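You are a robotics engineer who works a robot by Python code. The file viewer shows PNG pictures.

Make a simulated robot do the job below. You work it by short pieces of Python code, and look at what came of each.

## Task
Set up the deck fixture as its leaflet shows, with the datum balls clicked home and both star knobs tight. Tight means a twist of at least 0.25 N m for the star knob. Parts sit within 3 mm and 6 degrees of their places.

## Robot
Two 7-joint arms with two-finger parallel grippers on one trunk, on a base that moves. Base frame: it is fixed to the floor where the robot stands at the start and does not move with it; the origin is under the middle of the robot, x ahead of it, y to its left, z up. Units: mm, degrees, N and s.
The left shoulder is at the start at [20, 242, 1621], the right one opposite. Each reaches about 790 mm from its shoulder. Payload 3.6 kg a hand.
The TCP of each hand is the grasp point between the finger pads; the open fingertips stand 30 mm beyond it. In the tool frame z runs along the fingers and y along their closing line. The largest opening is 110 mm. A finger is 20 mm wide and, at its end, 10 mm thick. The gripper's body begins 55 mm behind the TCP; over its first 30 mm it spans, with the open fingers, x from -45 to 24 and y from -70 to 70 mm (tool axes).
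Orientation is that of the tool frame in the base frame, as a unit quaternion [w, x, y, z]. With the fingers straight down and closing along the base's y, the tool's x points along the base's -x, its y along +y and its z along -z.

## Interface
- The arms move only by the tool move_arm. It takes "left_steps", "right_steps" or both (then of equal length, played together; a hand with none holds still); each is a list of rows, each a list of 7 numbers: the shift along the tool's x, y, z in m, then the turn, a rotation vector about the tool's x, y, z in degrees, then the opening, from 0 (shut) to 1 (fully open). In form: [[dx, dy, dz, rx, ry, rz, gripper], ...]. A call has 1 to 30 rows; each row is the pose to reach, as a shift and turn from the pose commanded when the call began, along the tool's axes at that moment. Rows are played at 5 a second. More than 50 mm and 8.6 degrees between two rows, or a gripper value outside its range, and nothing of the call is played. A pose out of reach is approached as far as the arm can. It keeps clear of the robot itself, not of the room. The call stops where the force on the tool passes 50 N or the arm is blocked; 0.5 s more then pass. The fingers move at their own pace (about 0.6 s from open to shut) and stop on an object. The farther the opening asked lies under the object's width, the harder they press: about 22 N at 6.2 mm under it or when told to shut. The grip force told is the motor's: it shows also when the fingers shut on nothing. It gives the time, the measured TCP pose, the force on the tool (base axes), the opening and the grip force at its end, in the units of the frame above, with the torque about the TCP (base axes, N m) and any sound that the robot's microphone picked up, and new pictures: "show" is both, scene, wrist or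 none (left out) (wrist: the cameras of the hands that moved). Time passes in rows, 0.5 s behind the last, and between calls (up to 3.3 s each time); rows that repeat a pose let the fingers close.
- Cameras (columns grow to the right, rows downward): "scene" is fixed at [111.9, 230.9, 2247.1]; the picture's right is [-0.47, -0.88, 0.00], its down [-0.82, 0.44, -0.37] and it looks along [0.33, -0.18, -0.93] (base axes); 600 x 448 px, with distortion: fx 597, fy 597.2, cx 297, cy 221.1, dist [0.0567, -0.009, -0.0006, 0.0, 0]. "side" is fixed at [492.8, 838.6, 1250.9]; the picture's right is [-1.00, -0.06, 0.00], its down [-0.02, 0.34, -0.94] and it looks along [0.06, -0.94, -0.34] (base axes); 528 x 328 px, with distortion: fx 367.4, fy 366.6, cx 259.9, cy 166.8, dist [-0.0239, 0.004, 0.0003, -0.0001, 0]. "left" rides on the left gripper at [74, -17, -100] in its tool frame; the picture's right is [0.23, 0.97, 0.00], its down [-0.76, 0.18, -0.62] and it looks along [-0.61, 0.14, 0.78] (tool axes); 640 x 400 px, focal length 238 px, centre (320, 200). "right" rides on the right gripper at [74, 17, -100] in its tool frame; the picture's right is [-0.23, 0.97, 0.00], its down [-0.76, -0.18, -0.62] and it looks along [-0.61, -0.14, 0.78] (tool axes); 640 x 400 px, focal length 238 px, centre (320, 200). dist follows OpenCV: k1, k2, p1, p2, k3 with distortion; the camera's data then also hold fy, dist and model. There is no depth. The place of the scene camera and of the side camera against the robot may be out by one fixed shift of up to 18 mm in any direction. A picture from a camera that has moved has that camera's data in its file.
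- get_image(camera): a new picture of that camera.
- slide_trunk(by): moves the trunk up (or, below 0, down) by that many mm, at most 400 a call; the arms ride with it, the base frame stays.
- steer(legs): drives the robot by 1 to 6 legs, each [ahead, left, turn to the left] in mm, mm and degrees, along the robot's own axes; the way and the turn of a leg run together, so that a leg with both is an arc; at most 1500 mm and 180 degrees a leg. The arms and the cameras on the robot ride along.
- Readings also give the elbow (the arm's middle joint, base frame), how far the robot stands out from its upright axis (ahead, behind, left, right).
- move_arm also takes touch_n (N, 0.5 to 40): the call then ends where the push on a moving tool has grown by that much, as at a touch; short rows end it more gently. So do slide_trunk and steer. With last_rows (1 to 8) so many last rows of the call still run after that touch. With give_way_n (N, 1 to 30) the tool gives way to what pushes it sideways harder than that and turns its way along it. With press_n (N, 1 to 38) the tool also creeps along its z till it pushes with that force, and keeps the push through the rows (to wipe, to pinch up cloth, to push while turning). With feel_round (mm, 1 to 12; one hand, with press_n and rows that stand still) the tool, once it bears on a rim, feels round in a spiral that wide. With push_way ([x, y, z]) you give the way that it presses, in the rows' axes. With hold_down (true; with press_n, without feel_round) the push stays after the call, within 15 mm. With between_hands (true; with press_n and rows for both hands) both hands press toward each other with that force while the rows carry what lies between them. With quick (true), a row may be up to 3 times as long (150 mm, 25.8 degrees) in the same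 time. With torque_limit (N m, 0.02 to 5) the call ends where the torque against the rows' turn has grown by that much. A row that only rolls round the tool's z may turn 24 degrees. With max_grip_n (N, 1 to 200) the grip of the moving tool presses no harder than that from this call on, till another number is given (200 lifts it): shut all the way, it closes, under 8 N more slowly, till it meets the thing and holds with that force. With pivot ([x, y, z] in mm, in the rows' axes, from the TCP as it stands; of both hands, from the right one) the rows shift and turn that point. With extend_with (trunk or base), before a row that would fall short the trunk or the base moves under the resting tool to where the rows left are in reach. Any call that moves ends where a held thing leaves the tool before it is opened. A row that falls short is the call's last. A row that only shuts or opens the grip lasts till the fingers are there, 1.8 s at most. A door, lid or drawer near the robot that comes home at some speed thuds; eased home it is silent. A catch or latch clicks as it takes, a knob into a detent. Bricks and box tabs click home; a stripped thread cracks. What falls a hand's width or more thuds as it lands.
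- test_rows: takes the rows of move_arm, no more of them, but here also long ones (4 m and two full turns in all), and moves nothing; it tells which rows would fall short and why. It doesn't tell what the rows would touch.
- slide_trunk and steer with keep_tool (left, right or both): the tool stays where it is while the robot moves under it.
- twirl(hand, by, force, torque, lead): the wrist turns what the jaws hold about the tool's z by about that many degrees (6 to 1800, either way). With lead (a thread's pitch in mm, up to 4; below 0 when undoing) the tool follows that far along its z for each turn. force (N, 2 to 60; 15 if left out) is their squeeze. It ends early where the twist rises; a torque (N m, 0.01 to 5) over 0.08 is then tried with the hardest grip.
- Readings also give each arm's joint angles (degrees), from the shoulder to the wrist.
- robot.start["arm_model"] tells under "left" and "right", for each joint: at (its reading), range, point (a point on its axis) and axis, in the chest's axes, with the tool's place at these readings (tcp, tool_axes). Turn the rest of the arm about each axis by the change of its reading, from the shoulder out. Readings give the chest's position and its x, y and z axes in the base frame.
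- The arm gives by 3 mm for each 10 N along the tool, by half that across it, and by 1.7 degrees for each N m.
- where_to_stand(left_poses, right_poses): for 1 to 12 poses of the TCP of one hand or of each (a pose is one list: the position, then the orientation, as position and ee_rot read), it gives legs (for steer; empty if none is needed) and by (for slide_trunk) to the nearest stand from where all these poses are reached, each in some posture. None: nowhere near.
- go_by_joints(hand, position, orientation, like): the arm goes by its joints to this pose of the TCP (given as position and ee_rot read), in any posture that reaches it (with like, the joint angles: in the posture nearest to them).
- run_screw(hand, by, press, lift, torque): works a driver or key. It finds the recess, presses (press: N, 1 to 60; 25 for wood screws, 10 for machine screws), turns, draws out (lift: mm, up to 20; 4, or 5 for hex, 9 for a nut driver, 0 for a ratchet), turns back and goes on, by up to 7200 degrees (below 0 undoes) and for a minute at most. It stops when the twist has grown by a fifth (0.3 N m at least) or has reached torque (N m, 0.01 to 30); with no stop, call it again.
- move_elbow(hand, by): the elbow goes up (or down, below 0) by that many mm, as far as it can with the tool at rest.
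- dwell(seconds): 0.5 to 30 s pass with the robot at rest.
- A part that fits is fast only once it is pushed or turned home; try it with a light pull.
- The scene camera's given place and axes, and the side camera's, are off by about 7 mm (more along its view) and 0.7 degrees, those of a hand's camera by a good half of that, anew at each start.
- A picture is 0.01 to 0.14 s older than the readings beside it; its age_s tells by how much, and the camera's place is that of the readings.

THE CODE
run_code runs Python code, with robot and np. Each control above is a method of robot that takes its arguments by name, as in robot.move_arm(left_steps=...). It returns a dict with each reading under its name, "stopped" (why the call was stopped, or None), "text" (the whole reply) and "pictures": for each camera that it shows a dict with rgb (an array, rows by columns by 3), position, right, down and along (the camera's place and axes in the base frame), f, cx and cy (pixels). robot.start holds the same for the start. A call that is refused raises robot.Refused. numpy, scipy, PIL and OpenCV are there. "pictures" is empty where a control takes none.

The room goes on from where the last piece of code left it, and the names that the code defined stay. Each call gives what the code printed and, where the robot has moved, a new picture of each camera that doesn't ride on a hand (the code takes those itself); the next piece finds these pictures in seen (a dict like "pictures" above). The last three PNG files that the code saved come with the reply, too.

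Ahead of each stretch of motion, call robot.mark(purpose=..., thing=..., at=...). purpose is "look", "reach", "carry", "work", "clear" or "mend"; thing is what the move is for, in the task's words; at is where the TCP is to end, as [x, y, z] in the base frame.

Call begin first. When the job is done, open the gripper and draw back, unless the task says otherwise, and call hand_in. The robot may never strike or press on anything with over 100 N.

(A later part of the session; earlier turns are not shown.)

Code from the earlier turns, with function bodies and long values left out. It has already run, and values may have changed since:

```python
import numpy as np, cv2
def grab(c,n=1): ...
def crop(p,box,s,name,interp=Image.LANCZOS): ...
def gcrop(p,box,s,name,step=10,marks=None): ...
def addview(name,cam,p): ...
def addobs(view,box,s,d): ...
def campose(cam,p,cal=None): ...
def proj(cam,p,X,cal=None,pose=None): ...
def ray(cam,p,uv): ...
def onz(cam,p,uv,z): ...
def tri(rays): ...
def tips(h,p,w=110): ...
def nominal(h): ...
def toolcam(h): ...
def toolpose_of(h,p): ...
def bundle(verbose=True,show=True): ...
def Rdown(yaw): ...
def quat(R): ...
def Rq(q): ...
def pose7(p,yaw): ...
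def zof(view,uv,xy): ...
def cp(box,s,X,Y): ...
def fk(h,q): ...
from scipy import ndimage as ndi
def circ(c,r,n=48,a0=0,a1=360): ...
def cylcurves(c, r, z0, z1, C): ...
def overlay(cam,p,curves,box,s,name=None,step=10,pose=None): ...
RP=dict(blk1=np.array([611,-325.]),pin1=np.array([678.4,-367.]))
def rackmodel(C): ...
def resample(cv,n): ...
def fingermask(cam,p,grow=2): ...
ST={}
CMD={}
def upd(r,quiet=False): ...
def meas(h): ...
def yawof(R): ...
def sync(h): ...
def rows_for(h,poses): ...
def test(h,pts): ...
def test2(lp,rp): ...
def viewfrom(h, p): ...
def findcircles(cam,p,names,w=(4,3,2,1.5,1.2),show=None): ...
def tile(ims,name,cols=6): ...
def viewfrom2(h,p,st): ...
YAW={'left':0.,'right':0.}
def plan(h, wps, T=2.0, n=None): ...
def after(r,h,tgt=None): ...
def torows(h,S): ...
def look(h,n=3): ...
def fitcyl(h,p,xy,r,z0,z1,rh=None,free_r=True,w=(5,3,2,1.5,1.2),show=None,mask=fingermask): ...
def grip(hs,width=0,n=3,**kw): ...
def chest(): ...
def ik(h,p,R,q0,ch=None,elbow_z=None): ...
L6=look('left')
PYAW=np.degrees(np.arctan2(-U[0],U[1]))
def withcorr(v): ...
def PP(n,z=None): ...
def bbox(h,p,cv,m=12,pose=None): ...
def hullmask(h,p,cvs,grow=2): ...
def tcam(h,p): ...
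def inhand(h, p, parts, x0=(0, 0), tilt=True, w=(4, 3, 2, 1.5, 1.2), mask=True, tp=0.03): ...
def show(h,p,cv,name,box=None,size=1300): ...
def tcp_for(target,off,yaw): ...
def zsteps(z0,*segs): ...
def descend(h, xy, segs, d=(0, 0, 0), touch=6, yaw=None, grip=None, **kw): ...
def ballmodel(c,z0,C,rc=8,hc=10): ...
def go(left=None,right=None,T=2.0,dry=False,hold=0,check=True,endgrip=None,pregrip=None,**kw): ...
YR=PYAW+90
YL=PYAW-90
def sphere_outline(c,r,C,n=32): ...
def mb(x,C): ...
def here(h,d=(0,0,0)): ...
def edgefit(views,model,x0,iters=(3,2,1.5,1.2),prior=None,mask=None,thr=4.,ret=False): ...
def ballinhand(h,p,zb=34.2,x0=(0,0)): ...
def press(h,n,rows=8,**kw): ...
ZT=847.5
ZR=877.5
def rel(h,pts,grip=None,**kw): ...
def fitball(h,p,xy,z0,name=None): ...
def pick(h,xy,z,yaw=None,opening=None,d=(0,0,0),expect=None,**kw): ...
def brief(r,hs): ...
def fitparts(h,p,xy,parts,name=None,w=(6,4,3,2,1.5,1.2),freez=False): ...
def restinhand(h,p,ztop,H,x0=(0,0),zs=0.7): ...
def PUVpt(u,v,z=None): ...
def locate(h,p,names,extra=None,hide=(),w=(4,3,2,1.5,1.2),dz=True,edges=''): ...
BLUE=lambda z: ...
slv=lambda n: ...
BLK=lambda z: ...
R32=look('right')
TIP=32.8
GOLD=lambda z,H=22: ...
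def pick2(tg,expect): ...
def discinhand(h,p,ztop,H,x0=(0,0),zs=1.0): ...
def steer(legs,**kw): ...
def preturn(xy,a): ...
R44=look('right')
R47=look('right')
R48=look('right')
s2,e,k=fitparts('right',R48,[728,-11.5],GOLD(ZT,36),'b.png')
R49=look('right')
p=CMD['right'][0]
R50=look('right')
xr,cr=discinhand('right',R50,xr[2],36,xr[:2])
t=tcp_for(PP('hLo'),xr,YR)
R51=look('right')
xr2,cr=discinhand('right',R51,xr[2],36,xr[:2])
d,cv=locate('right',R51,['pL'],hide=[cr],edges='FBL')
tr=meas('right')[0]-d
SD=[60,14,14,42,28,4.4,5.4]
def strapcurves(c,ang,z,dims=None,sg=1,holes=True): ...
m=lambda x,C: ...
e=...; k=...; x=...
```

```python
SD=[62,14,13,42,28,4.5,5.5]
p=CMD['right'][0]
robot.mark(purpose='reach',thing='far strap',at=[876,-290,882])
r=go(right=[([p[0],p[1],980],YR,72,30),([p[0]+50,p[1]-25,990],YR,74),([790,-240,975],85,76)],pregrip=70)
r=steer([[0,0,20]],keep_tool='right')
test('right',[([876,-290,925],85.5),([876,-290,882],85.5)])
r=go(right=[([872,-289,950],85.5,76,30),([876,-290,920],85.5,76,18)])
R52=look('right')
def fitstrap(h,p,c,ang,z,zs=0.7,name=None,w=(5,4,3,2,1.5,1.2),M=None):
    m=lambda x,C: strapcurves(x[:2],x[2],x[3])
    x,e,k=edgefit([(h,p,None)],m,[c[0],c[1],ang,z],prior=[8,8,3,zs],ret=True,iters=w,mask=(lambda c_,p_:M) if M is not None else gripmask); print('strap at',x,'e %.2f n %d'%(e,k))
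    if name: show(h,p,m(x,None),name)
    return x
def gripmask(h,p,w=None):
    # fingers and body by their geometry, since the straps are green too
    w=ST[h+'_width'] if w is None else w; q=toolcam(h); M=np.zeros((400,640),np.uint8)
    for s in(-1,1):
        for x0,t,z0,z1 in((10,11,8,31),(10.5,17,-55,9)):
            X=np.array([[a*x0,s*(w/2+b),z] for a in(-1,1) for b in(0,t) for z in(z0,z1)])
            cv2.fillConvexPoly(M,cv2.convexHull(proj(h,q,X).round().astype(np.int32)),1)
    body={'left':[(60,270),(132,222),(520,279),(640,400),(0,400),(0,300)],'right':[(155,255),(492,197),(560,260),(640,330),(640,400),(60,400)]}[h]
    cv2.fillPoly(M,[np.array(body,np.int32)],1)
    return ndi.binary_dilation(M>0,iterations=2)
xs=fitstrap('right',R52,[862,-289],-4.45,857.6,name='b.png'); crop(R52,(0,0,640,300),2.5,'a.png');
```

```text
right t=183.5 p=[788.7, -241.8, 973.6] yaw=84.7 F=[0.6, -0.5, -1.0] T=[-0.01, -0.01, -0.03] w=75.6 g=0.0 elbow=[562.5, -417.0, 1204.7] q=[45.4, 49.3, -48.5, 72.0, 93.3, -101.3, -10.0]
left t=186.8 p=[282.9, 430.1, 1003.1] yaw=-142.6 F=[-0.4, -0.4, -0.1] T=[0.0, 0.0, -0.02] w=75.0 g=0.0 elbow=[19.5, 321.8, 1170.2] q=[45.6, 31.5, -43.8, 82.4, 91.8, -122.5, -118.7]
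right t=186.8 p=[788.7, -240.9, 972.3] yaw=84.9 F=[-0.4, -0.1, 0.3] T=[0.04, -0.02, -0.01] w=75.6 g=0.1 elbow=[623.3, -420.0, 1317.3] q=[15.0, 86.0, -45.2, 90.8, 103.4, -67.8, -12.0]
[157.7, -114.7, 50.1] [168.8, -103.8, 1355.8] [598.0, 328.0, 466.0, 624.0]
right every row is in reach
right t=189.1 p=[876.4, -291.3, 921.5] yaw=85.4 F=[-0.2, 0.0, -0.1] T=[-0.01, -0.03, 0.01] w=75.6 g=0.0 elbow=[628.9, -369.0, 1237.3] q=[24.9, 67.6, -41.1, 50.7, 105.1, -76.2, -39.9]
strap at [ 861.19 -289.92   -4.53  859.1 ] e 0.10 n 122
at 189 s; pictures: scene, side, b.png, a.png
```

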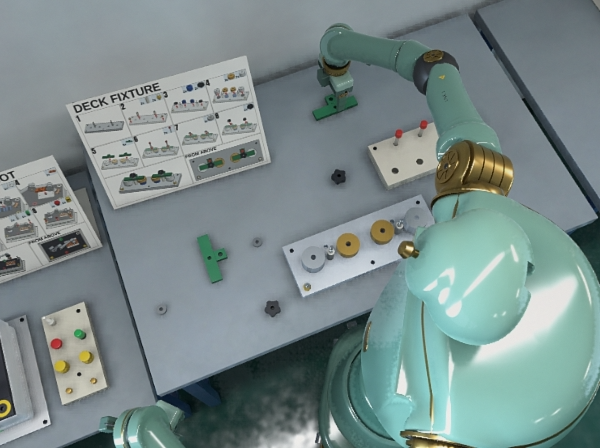

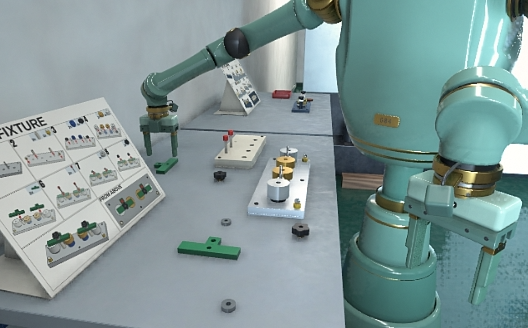

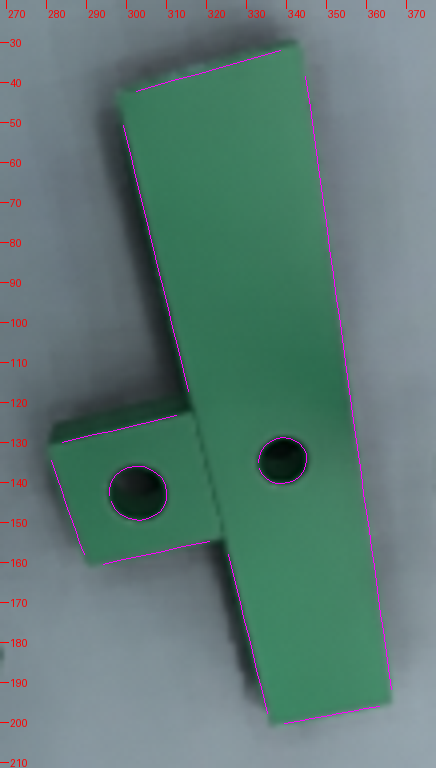

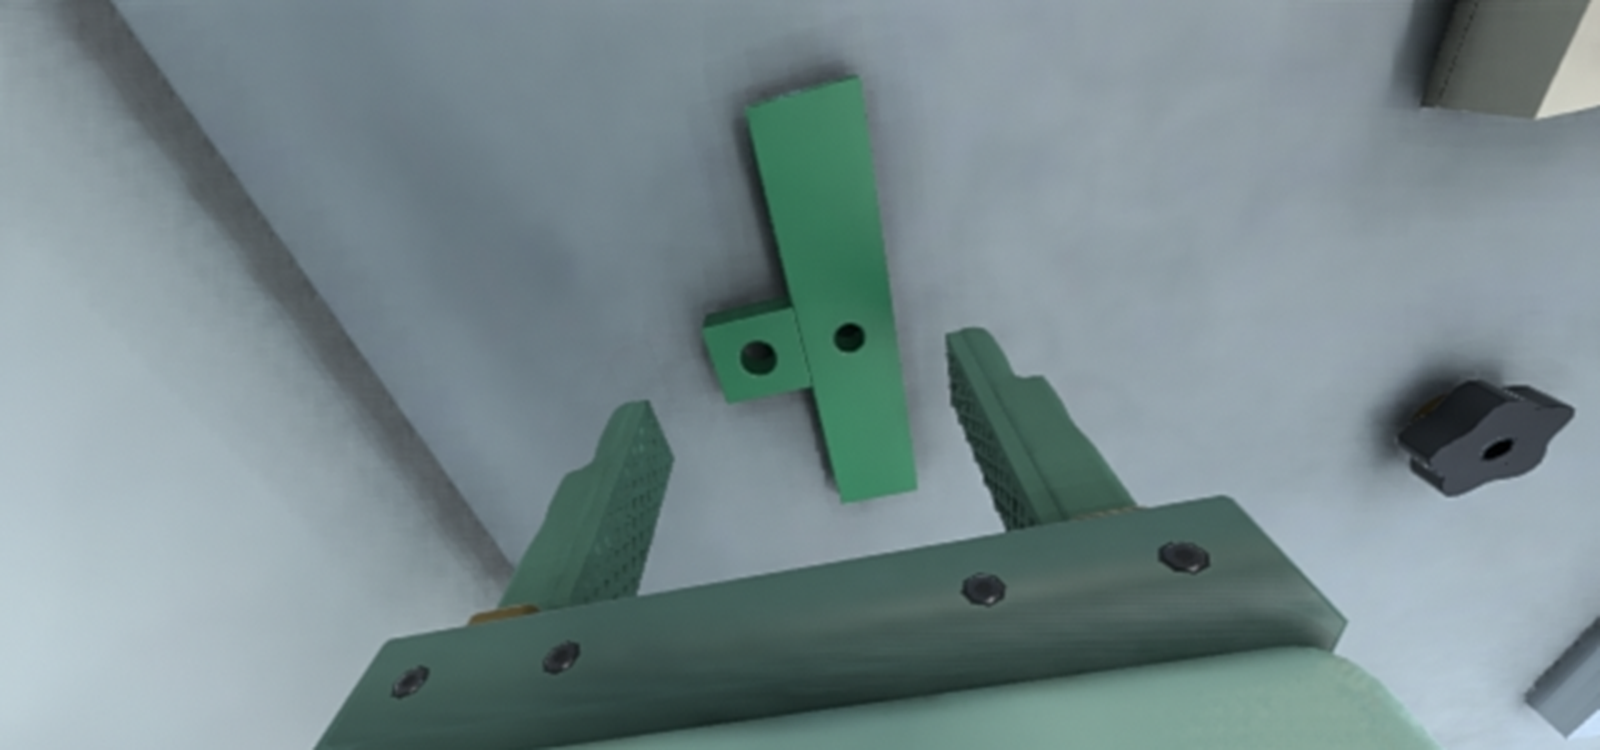

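```python
def gripcentre(xs): return xs[:2]+14*np.array([np.cos(np.radians(xs[2])),np.sin(np.radians(xs[2]))])
r=pick('right',gripcentre(xs),xs[3]-7.5+TIP,xs[2]+90,72,expect=56)
def strapinhand(h,p,ztop=25.3,x0=None,name=None):
    q=tcam(h,p); sg=-1 if h=='right' else 1   # side of the tab in the tool frame
    x0=[0,-14*sg,90*sg,ztop] if x0 is None else x0
    M=gripmask(h,p); m=lambda x,C: strapcurves(x[:2],x[2],x[3])
    def m2(x,C): return [c+np.stack([0*c[:,0],0*c[:,0],x[4]*c[:,0]],1) for c in m(x,C)]
    x,e,k=edgefit([(h,q,None)],m2,[*x0[:4],0],prior=[5,2,1,1,.02],ret=True,iters=(4,3,2,1.5,1.2),mask=lambda c,pp:M)
    print(h,'strap in hand: hole',x[:2],'ang %.2f ztop %.2f tilt %.2f e %.2f n %d'%(x[2],x[3],np.degrees(x[4]),e,k))
    return x,[p['tcp']+c@p['Rt'].T for c in m2(x,None)]
R53=look('right'); xs2,cs=strapinhand('right',R53); show('right',R53,cs,'a.png')
p=CMD['right'][0]
robot.mark(purpose='carry',thing='strap onto the right stud',at=[483,-245,950])
r=go(right=[([p[0]-3,p[1],920],None,0,25),([p[0]-90,p[1]+15,998],YR,0),([660,-255,1000],YR,0)])
r=steer([[0,0,-45]],keep_tool='right')
```

```text
right t=191.1 p=[874.1, -289.0, 883.5] yaw=85.4 F=[0.3, -0.4, 0.1] T=[0.03, 0.04, 0.04] w=71.8 g=0.0 elbow=[627.8, -348.1, 1215.1] q=[27.1, 61.0, -41.1, 40.8, 101.9, -73.4, -45.9]
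right t=191.9 p=[874.1, -289.7, 882.0] yaw=85.4 F=[0.2, -1.2, 0.4] T=[0.05, -0.06, -0.01] w=56.0 g=22.1 elbow=[629.6, -343.2, 1213.9] q=[27.2, 60.8, -41.0, 40.4, 101.9, -73.4, -46.2]
  >> ['right_mean force: [-0.53, -0.17, 0.76]']
right strap in hand: hole [ 0.45 13.71] ang -90.07 ztop 24.38 tilt -0.09 e 0.13 n 95
right t=194.4 p=[660.5, -254.2, 999.9] yaw=83.8 F=[-0.3, -1.0, -3.0] T=[0.0, -0.1, 0.01] w=56.0 g=22.5 elbow=[610.4, -434.2, 1415.0] q=[6.0, 104.8, -53.7, 123.5, 84.5, -47.5, 12.5]
left t=201.3 p=[633.1, 180.9, 1004.1] yaw=172.0 F=[-0.6, -0.8, 0.1] T=[0.01, 0.0, 0.0] w=75.0 g=0.0 elbow=[365.6, 290.5, 1168.9] q=[45.6, 31.5, -43.8, 82.4, 91.8, -122.6, -118.7]
right t=201.3 p=[659.7, -258.3, 999.9] yaw=83.5 F=[0.2, -0.1, -3.5] T=[0.02, -0.06, -0.03] w=56.0 g=22.4 elbow=[445.8, -453.1, 1173.9] q=[49.6, 26.6, -53.8, 84.0, 92.0, -120.1, 4.6]
[156.8, -118.8, 4.4] [174.5, -113.7, 1355.9] [598.0, 296.0, 466.0, 439.0]
at 201 s; pictures: scene, side, a.png
```

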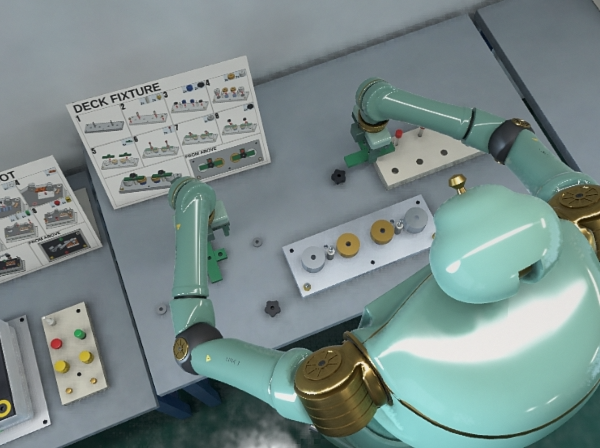

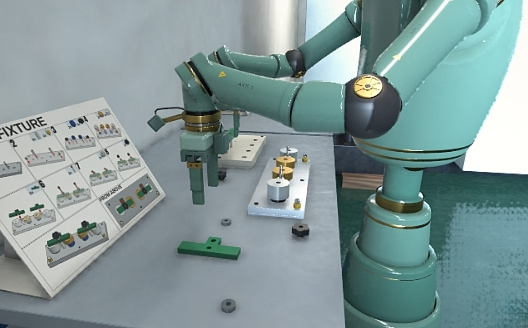

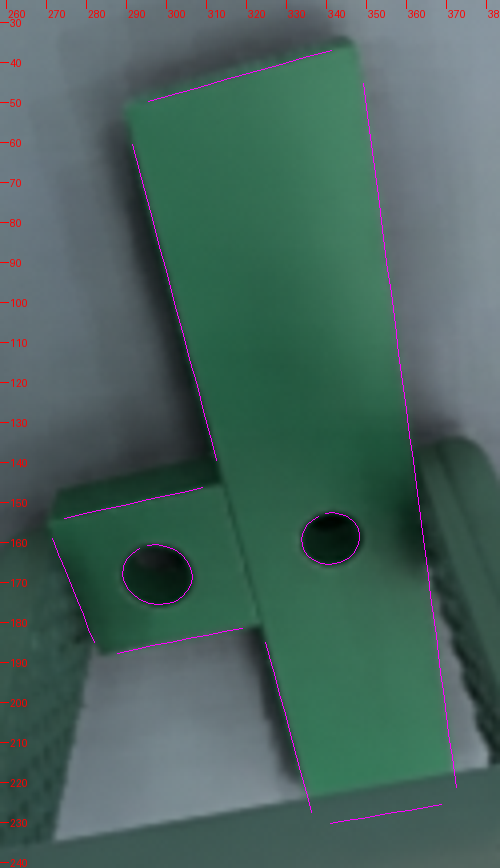

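```python
YAW['left']=(YAW['left']+360)%360-360; print(YAW)
q=tcam('right',R53); v=np.array([0,-1,0]); 
def mth(x,C): return [np.linspace([xs2[0]+13,xs2[1]-16,x[0]],[xs2[0]+13,xs2[1]-40,x[0]],12)]
x=edgefit([('right',q,None)],mth,[xs2[3]+11],iters=(3,2,1.5)); print('thickness',x[0]-xs2[3])
t=tcp_for(PP('studR'),xs2,YR); gl=gripcentre(np.array([631.9,198.3,-97.96]))
r=go(right=[([t[0]+10,t[1]-1,1000],YR,0,35),([*t,989],YR,0,12)],left=[([*gl,960],-187.96,76,25),([*gl,922],-187.96,76,16)])
R54=look('right'); xs2,cs=strapinhand('right',R54,x0=xs2)
def disctops(C,names=('hRo','hRi','hLi','hLo')): return [circ(PP(n,915.3),28,48) for n in names]
d,cv=locate('right',R54,['scrR','scrF','pR'],hide=[cs[:3],cs[3:6]],edges='FBR')
t=tcp_for(PP('studR'),xs2,YR); print('true',meas('right')[0]-d,'want',t,'yaw',YAW['right'])
show('right',R54,cs+cv+[c+d for c in disctops(None)],'a.png',(150,0,480,240))
L16=look('left'); xl=fitstrap('left',L16,[631.9,198.3],-97.96,857.6,name='b.png')
```

```text
{'left': np.float64(-188.0240916036188), 'right': np.float64(83.51472174491482)}
thickness 11.027182620542462
left t=203.6 p=[629.8, 185.0, 920.1] yaw=172.0 F=[0.6, 0.1, -0.1] T=[0.0, 0.03, -0.01] w=75.0 g=0.1 elbow=[357.7, 273.0, 1143.1] q=[40.4, 27.7, -44.3, 71.7, 77.9, -106.5, -132.5]
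right t=203.6 p=[483.6, -242.9, 989.2] yaw=83.9 F=[0.3, 0.1, -3.4] T=[0.02, 0.01, -0.03] w=56.0 g=22.2 elbow=[385.9, -513.2, 1150.3] q=[37.2, 38.9, -63.7, 122.4, 92.0, -123.6, 33.5]
right strap in hand: hole [ 0.77 13.53] ang -90.04 ztop 24.24 tilt 1.07 e 0.20 n 68
right plate seen off by [-0.28  1.62  0.48  0.01] e 0.07 n 96
true [ 483.88 -244.52  988.72] want [ 483.14 -244.41] yaw 83.9234943574337
strap at [629.09 196.84 -98.03 858.25] e 0.21 n 123
at 204 s; pictures: scene, side, a.png, b.png
```

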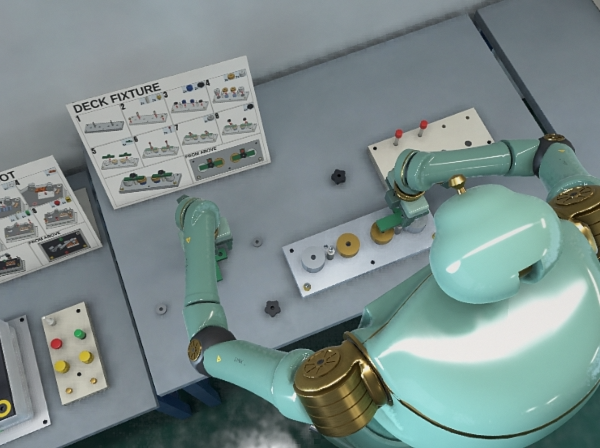

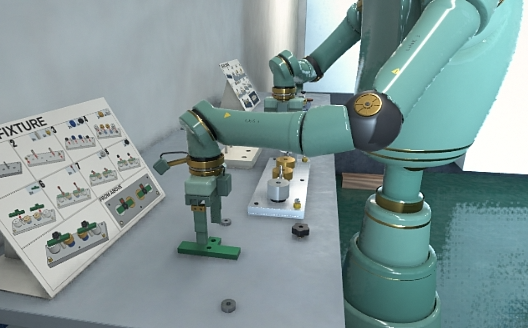

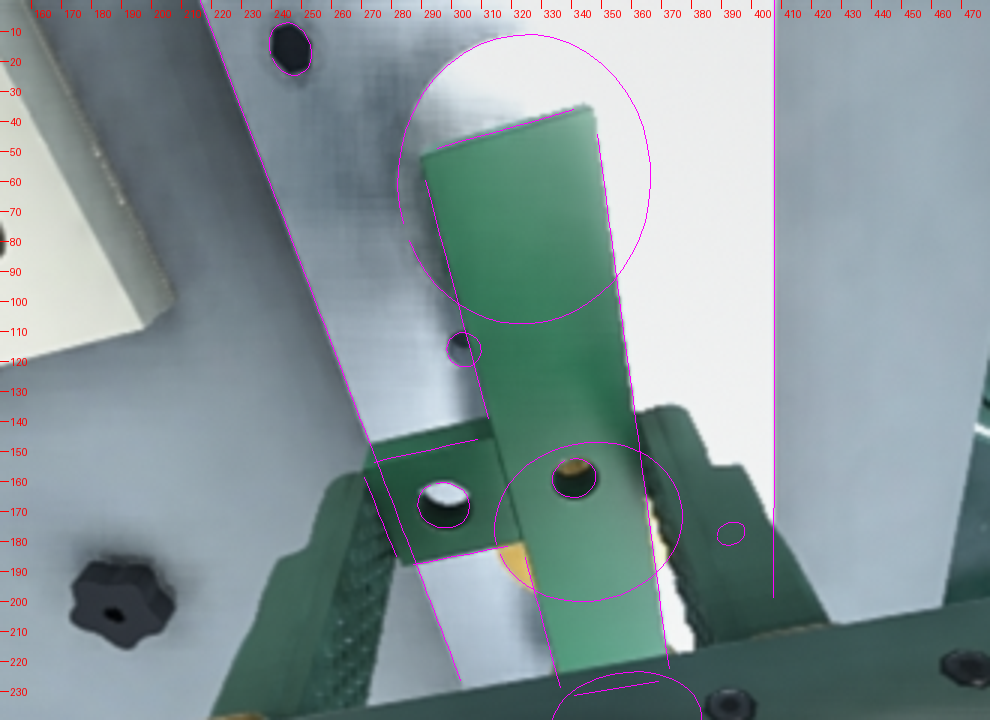

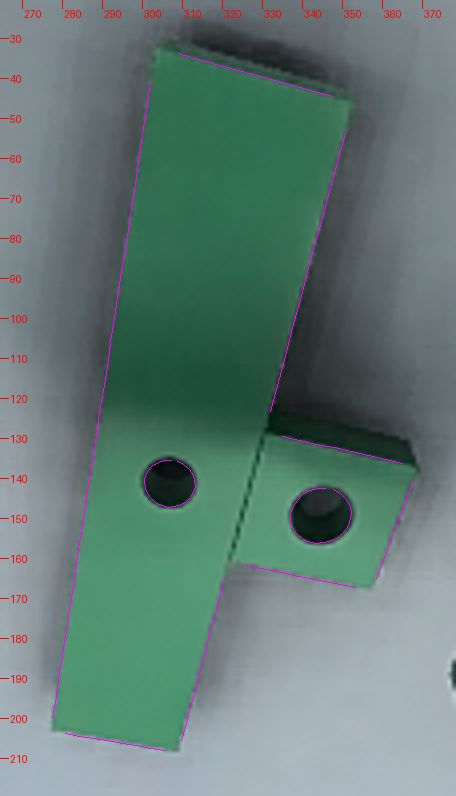

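```python
t=tcp_for(PP('studR'),[0.6,13.6],YR)+[0.1,0.3]
r=descend('right',t,[(982,2.5),(974,1.8),(960,7),(948,1.8)],d,touch=11,yaw=YR)
R55=look('right'); xs3,cs=strapinhand('right',R55,x0=xs2); d,cv=locate('right',R55,['scrR','scrF'],hide=[cs[:3],cs[3:6]],edges='FBR'); tr=meas('right')[0]-d; print('true',tr,t,'strap top',tr[2]-xs3[3])
show('right',R55,cs+cv,'a.png',(150,0,480,240));
```

```text
right t=207.3 p=[482.2, -244.2, 950.6] yaw=83.7 F=[0.4, -1.4, 4.1] T=[0.04, 0.18, -0.02] w=56.0 g=22.1 elbow=[371.3, -513.5, 1135.7] q=[32.6, 37.7, -63.9, 117.7, 83.0, -117.5, 27.1]
right strap in hand: hole [ 1.24 13.63] ang -90.20 ztop 23.70 tilt 0.99 e 0.20 n 70
right plate seen off by [-1.14  0.96 -0.54  0.15] e 0.12 n 78
true [ 483.34 -245.16  951.14] [ 483.29 -244.28] strap top 927.4391907737996
at 207 s; pictures: scene, side, a.png
```

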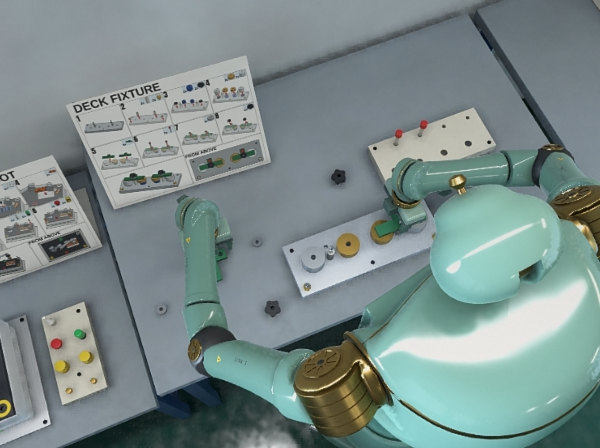

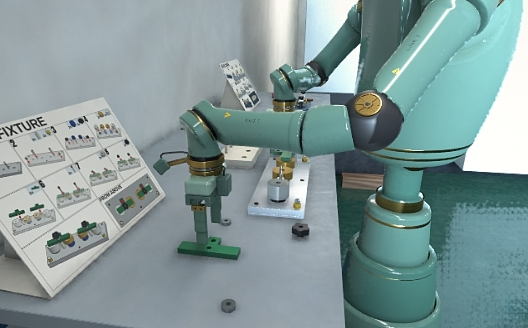

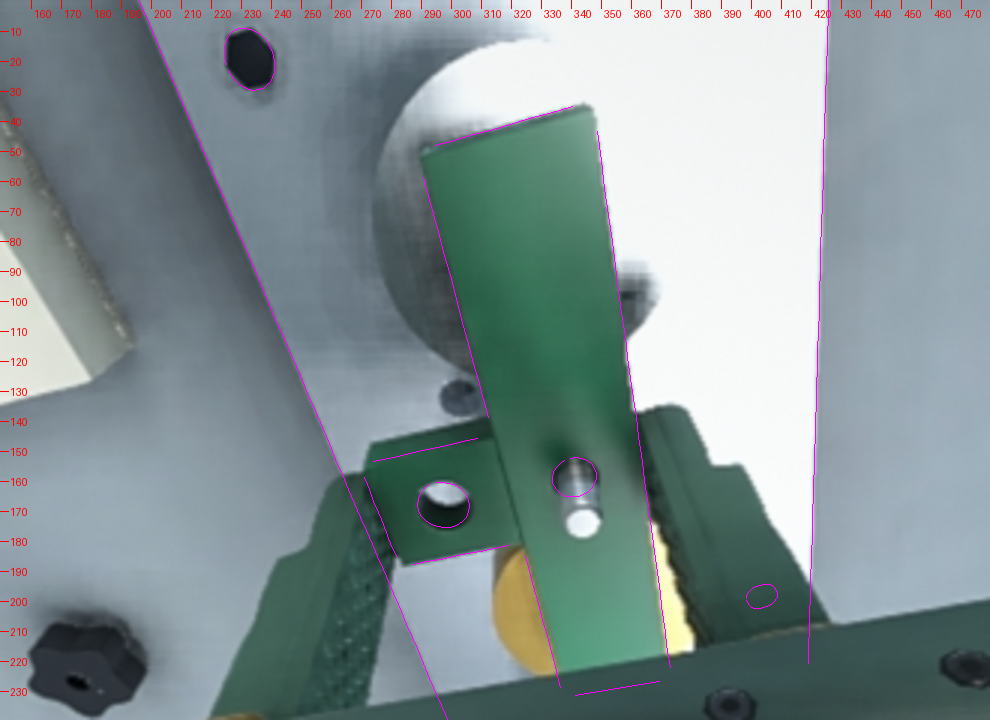

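```python
p=CMD['right'][0]; RP['pin1']=np.array([678.2,-366.0]); RP['pin2']=np.array([670.6,-435.6])
robot.mark(purpose='clear',thing='right strap, on toward the first pin',at=[678,-366,990])
r=go(right=[([p[0],p[1],992],YR,72,22),([660,-355,1005],PYAW+8,38),([*RP['pin1'],990],PYAW,36,20)],pregrip=70)
robot.mark(purpose='reach',thing='left strap',at=[627,183,883])
r=pick('left',gripcentre(xl),xl[3]-7.8+TIP,xl[2]-90,72,expect=56)
L17=look('left'); xl2,cl=strapinhand('left',L17,ztop=25)
p=CMD['left'][0]; t=tcp_for(PP('studL'),xl2,YL)
robot.mark(purpose='carry',thing='strap onto the left stud',at=[*t,951])
r=go(left=[([p[0],p[1],925],None,0,25),([p[0]-25,p[1]-45,1000],-165,0),([t[0]+4,t[1]+8,1002],YL,0),([*t,990],YL,0,12)])
L18=look('left'); xl2,cl=strapinhand('left',L18,x0=xl2)
d,cv=locate('left',L18,['scrL','scrF','pL'],hide=[cl[:3],cl[3:6]],edges='FBL')
t=tcp_for(PP('studL'),xl2,YL); print('true',meas('left')[0]-d,'want',t,'yaw',YAW['left'])
show('left',L18,cl+cv,'a.png',(160,0,490,240));
```

```text
right t=211.9 p=[680.1, -365.3, 987.5] yaw=-6.2 F=[-0.2, 0.5, 0.0] T=[0.01, 0.0, -0.02] w=35.9 g=0.0 elbow=[428.4, -512.6, 1189.5] q=[48.4, 37.7, -51.1, 79.8, 91.9, -111.3, 76.8]
left t=214.0 p=[627.7, 183.2, 882.8] yaw=172.1 F=[0.1, 1.2, 0.4] T=[-0.01, -0.02, 0.01] w=71.9 g=0.0 elbow=[352.1, 259.4, 1131.3] q=[38.9, 25.6, -45.5, 66.1, 72.2, -98.3, -137.8]
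left t=214.8 p=[628.1, 183.3, 883.0] yaw=172.2 F=[-0.5, -0.5, -0.5] T=[0.03, -0.09, 0.02] w=56.0 g=22.4 elbow=[354.4, 259.8, 1135.7] q=[39.0, 25.5, -45.5, 65.9, 72.3, -98.4, -137.8]
  >> ['left_mean force: [-0.67, -0.2, -0.44]']
left strap in hand: hole [ -0.66 -13.73] ang 90.03 ztop 24.72 tilt 0.23 e 0.20 n 105
left t=218.4 p=[501.9, -67.0, 989.3] yaw=-96.2 F=[0.2, -0.3, -2.8] T=[-0.03, -0.04, 0.0] w=56.0 g=21.5 elbow=[382.8, 195.0, 1131.5] q=[44.2, 13.5, -68.9, 102.8, 92.4, -130.8, 21.2]
left strap in hand: hole [ -0.26 -13.74] ang 90.10 ztop 24.26 tilt 0.28 e 0.25 n 105
left plate seen off by [-1.16 -0.81 -0.04 -0.05] e 0.16 n 88
true [503.06 -66.19 989.34] want [502.86 -66.  ] yaw -96.16201810191225
at 218 s; pictures: scene, side, a.png
```

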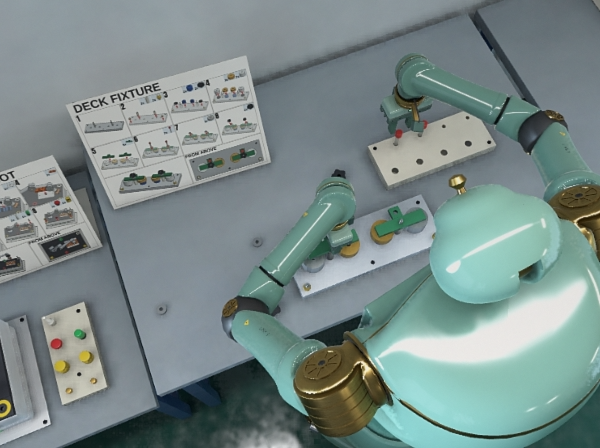

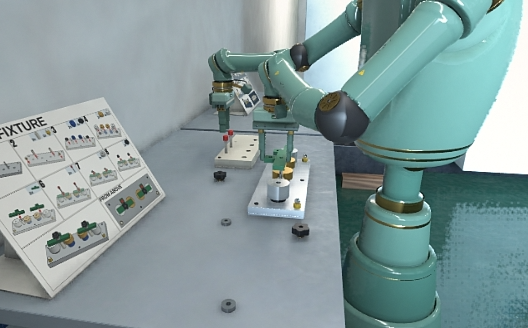

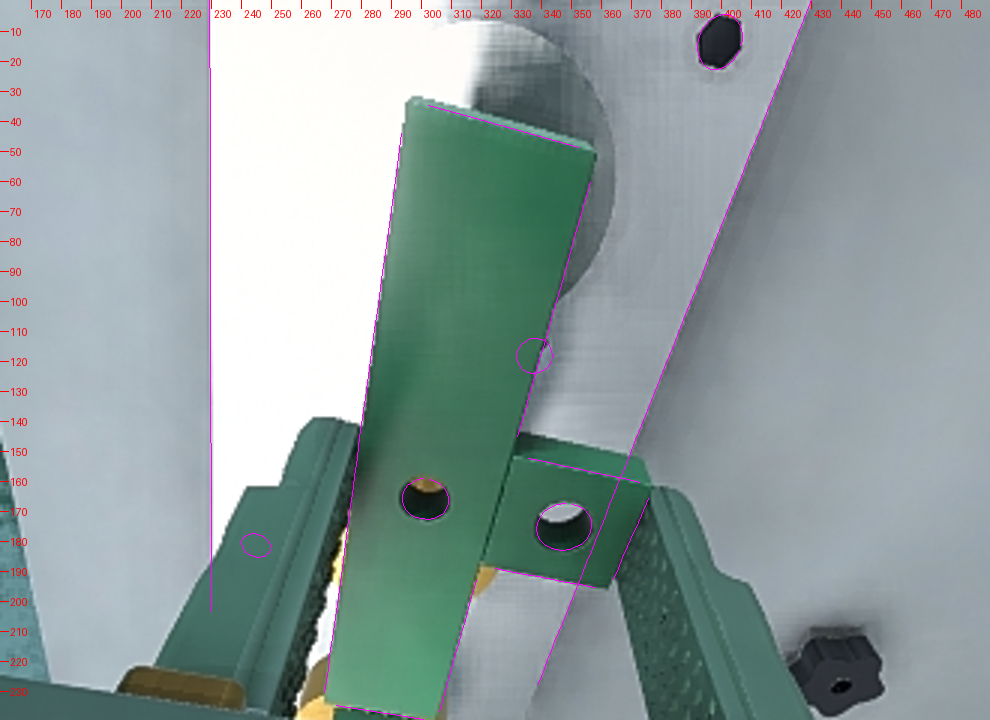

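```python
t=tcp_for(PP('studL'),[-0.45,-13.74],YL)
r=descend('left',t,[(982,2.5),(974,1.8),(960,7),(948.5,1.8)],d,touch=11,yaw=YL)
L19=look('left'); xl3,cl=strapinhand('left',L19,x0=xl2); d,cv=locate('left',L19,['scrL'],hide=[cl[:3],cl[3:6]],edges='FBL'); tr=meas('left')[0]-d; print('true',tr,t,'strap top',tr[2]-xl3[3])
print('tab hole',tr[:2]+(L19['Rt']@np.array([xl3[0],xl3[1]+28,0]))[:2],PP('pL'))
show('left',L19,cl+cv,'a.png',(160,0,490,240))
R56=look('right')
def mp(x,C): return cylcurves(x[:2],x[2],x[3],x[4],C)+cylcurves(x[5:7],x[7],ZR,ZR+25,C)[1:]
x,e,k=edgefit([('right',R56,None)],mp,[*RP['pin1'],8.8,ZR+44,ZR+58,*RP['pin1'],5],prior=[4,4,1,2,1,4,4,1],mask=fingermask,ret=True,iters=(5,4,3,2,1.5,1.2)); print(x,e,k)
show('right',R56,mp(x,campose('right',R56)[0]),'b.png')
x,e,k=edgefit([('right',R56,None),('right',R32,None)],lambda x,C:mp([*x[:5],*x[:2],x[5]],C),[*x[:5],x[7]],prior=[4,4,1,3,3,1],mask=fingermask,ret=True,iters=(4,3,2,1.5,1.2)); print(x,e,k)
```

```text
left t=222.3 p=[501.9, -67.5, 951.4] yaw=-96.2 F=[0.5, -0.3, 4.1] T=[0.16, 0.03, -0.04] w=56.0 g=21.6 elbow=[364.3, 187.1, 1114.5] q=[39.0, 12.6, -67.6, 97.9, 82.7, -124.5, 12.4]
left strap in hand: hole [ -0.61 -13.74] ang 90.06 ztop 24.74 tilt 0.16 e 0.16 n 96
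left plate seen off by [-1.19 -1.85  0.06  0.03] e 0.17 n 85
true [503.09 -65.65 951.34] [502.88 -65.81] strap top 926.5960926290595
tab hole [517.2  -67.79] [517.01 -67.81 869.5 ]
[ 678.84 -368.04    8.56  920.    935.94  678.15 -367.86    6.05] 0.0950029788603657 103
[ 678.1  -367.78    8.41  921.65  937.84    6.02] 0.14315517227333255 125
at 222 s; pictures: scene, side, a.png, b.png
```

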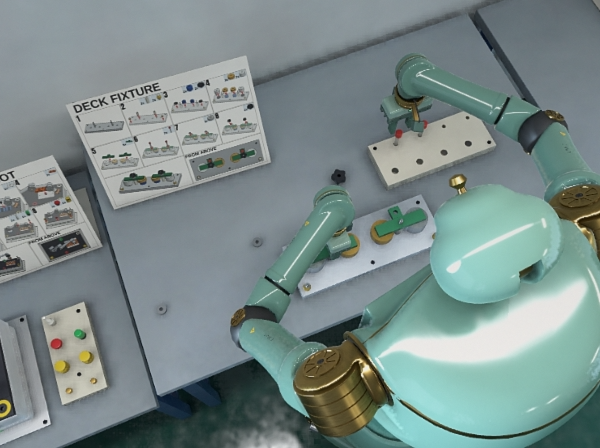

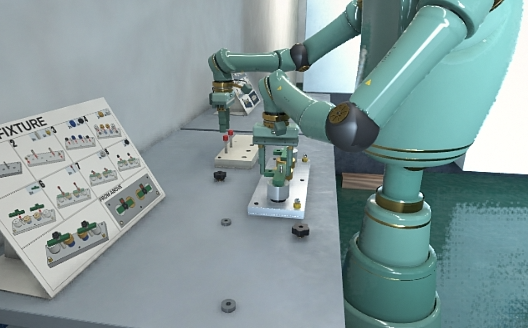

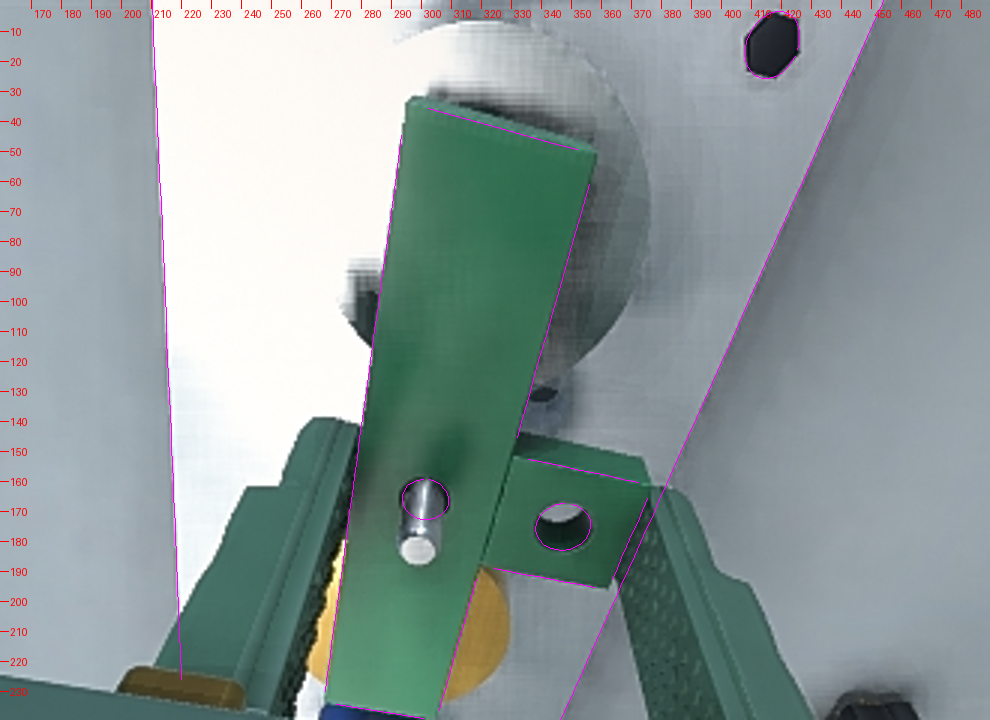

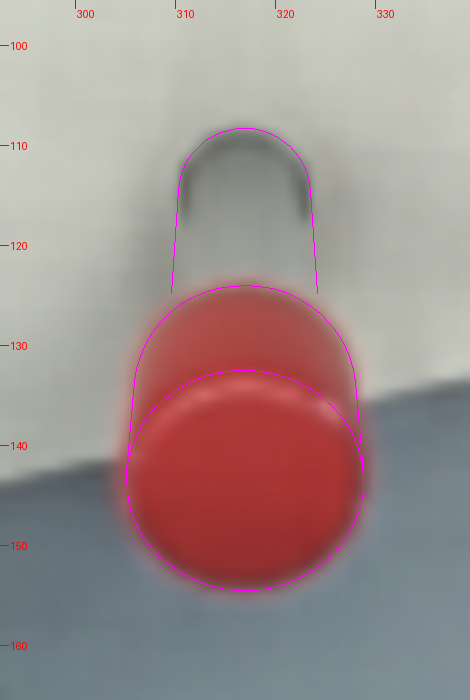

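```python
robot.mark(purpose='reach',thing='first pin',at=[678,-368,956])
r=pick('right',[678.3,-367.9],955.5,PYAW,30,expect=17)
R57=look('right'); zp=meas('right')[0][2]
p=CMD['right'][0]
robot.mark(purpose='carry',thing='first pin to the left strap',at=[517,-68,962])
r=go(right=[([p[0],p[1],p[2]+35],PYAW,0,14),([p[0]-10,p[1]+10,1048],PYAW,0,30)])
R58=look('right'); D5=grab('side',4)
tile([crop(R57,(280,90,360,200),8,'a.png'),crop(R58,(280,90,360,200),8,'a.png')],'a.png')
gcrop(D5,(210,85,250,150),16,'b.png',5);
```

```text
right t=224.2 p=[677.0, -367.5, 954.8] yaw=-6.2 F=[-0.2, 0.2, 0.0] T=[0.02, -0.01, -0.03] w=29.5 g=0.0 elbow=[422.8, -499.8, 1172.5] q=[45.8, 36.1, -51.2, 76.0, 87.0, -105.7, 72.2]
right t=224.9 p=[676.9, -367.6, 954.7] yaw=-6.2 F=[-0.7, -0.2, 0.2] T=[-0.01, 0.0, 0.03] w=16.4 g=21.5 elbow=[422.8, -499.8, 1172.5] q=[45.9, 36.0, -51.2, 75.7, 87.3, -105.8, 72.1]
  >> ['right_mean force: [0.07, -0.34, -0.05]']
right t=226.7 p=[666.2, -357.0, 1047.5] yaw=-6.2 F=[0.2, 0.2, -0.7] T=[0.02, -0.02, 0.02] w=16.4 g=22.0 elbow=[434.1, -525.7, 1213.1] q=[53.7, 41.7, -53.2, 89.2, 103.4, -120.7, 88.5]
at 227 s; pictures: scene, side, a.png, b.png
```

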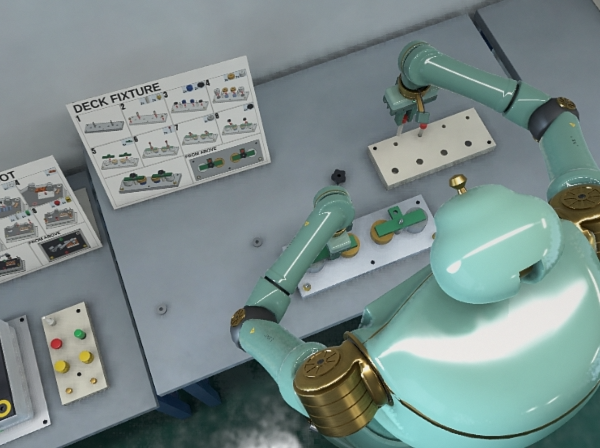

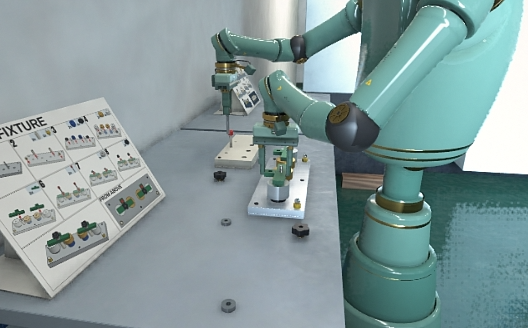

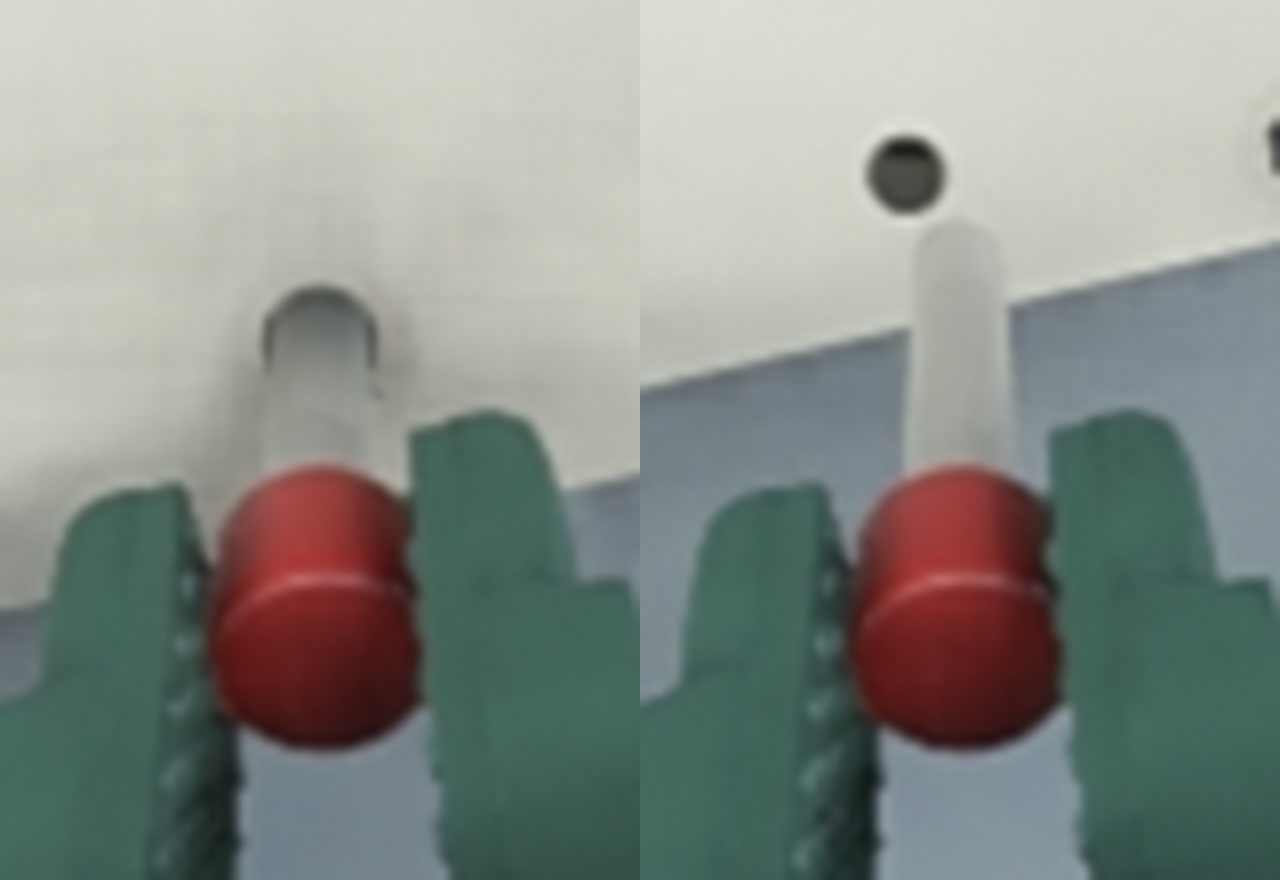

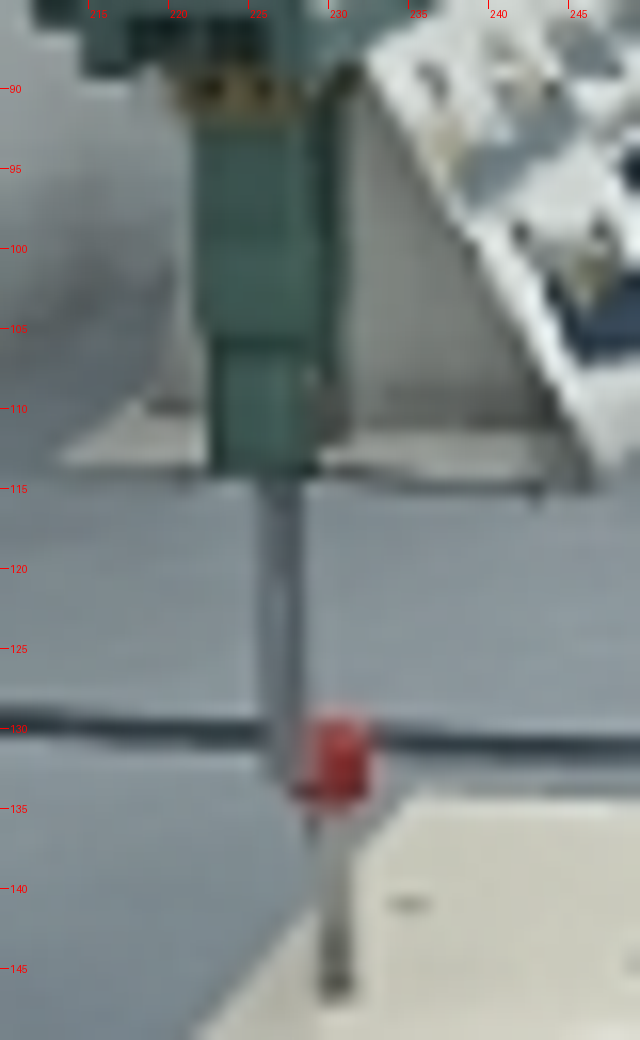

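```python
C,dv=ray('side',D5,(227.2,133.6)); X=C+dv*(-352-C[1])/dv[1]; print('tip',X+[0,0,1],'below TCP',1047.5-X[2]-1)
C,dv=ray('side',D5,(226.9,116)); print('shank top',C+dv*(-357-C[1])/dv[1]); C,dv=ray('side',D5,(227.2,128)); print('shank low',C+dv*(-357-C[1])/dv[1])
C,dv=ray('side',D5,(225.7,114.3)); print('near fingertip',C+dv*(-339-C[1])/dv[1])
def pininhand(h,p,zb,L,x0=(0,0),Ls=0.01):
    q=tcam(h,p)
    def m(x,C):
        zt=zb+x[4]; cv=cylcurves(x[:2],x[3],zb,zb-16,C)+cylcurves(x[:2],5,zt-1,zb+12,C)[1:]
        return [c+np.stack([x[2]*(c[:,2]-zb),x[5]*(c[:,2]-zb),0*c[:,0]],1) for c in cv]
    x,e,k=edgefit([(h,q,None)],m,[*x0,0,8.4,L,0],prior=[5,3,.03,.3,Ls,.01],mask=lambda c,pp:fingermask(c,pp,1),ret=True,iters=(4,3,2,1.5,1.2),thr=2.5)
    tip=x[:2]+np.array([x[2],x[5]])*x[4]
    print('pin head',x[:2],'tilt',np.degrees([x[2],x[5]]),'r %.2f L %.1f'%(x[3],x[4]),'tip',tip,'e %.2f n %d'%(e,k)); return x,tip,[p['tcp']+c@p['Rt'].T for c in m(x,campose(h,q)[0])]
for L in(66,68,70): xp,tip,cp_=pininhand('right',R58,34,L)
show('right',R58,cp_,'a.png')
x=edgefit([('right',tcam('right',R57),None)],lambda x,C:[circ([x[0],x[1],954.7-ZR],6,20,-100,100)],[0,0],iters=(3,2,1.5)); print('rack hole in tool frame',x)
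```

```text
tip [ 668.53 -352.    947.39] below TCP 100.10602479751469
shank top [ 668.71 -357.   1005.03]
shank low [ 668.77 -357.    964.35]
near fingertip [ 669.81 -339.   1014.53]
pin head [-1.71 -0.44] tilt [0.58 0.23] r 8.36 L 66.0 tip [-1.04 -0.18] e 0.10 n 88
pin head [-1.78 -0.44] tilt [0.08 0.07] r 8.41 L 68.0 tip [-1.68 -0.35] e 0.09 n 84
pin head [-1.57 -0.45] tilt [1.47 0.48] r 8.30 L 70.0 tip [0.23 0.14] e 0.14 n 62
rack hole in tool frame [-1.11 -0.11]
at 227 s; pictures: a.png
```

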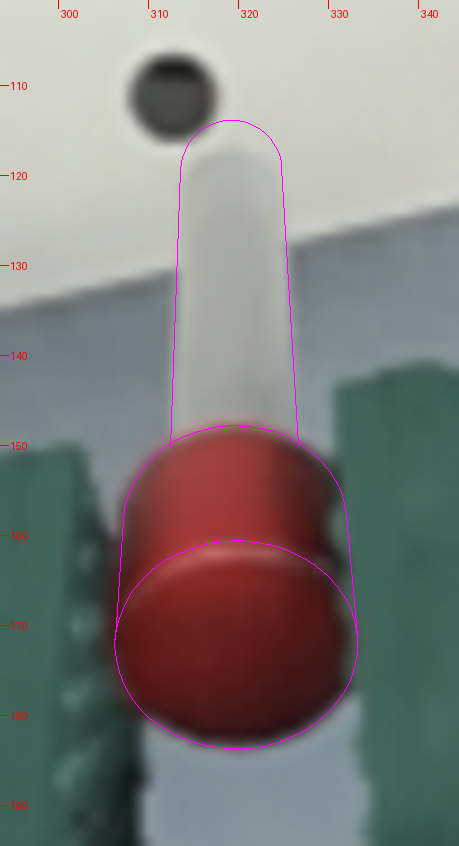

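```python
tip=np.array([-1.0,-0.2]); t=tcp_for(PP('pL'),tip,PYAW); pl=CMD['left'][0]
r=go(left=[([pl[0],pl[1],990],YL,72,22),([560,300,990],-30,44),([569.5,352,960],-25,42,30)],
     right=[([t[0]+22,t[1]-15,1050],PYAW,0,28),([*t,1046],PYAW,0,18),([*t,1037],PYAW,0,8)],pregrip={'left':70})
R59=look('right'); xp,tip,cp_=pininhand('right',R59,34,66,xp[:2])
d,cv=locate('right',R59,['scrL','scrF'],hide=[cp_],edges='FBL')
M=gripmask('right',R59)|hullmask('right',R59,[cp_])
xs=fitstrap('right',R59,PP('studL')+d,PYAW,927+d[2],zs=.3,M=M); tab=xs[:2]+28*np.array([np.cos(np.radians(xs[2])),np.sin(np.radians(xs[2]))])-d[:2]
print('tab hole',tab,'plate hole',PP('pL'),'true',meas('right')[0]-d,'want',tcp_for(PP('pL'),tip,PYAW))
show('right',R59,cp_+cv+strapcurves(xs[:2],xs[2],xs[3]),'a.png',(220,10,420,200));
```

```text
left t=231.7 p=[571.8, 355.2, 956.3] yaw=-25.2 F=[-0.3, 0.0, -0.3] T=[-0.01, 0.0, 0.02] w=43.1 g=0.1 elbow=[285.5, 369.8, 1186.4] q=[33.8, 51.0, -37.4, 78.6, 89.8, -102.0, 14.7]
right t=231.7 p=[517.2, -65.9, 1036.4] yaw=-6.3 F=[0.7, 0.2, -0.3] T=[0.03, -0.02, 0.01] w=16.4 g=21.6 elbow=[481.8, -351.0, 1189.6] q=[59.3, 9.0, -77.4, 98.6, 102.2, -125.0, 137.8]
pin head [-1.99 -0.47] tilt [-1.91  0.22] r 8.65 L 66.0 tip [-4.19 -0.22] e 0.11 n 43
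right plate seen off by [ 0.29  0.31 -0.07  0.01] e 0.10 n 113
strap at [489.21 -63.89  -5.44 927.04] e 0.25 n 72
tab hole [516.79 -66.85] plate hole [517.01 -67.81 869.5 ] true [ 516.91  -66.21 1036.47] want [512.87 -67.13]
at 232 s; pictures: scene, side, a.png
```

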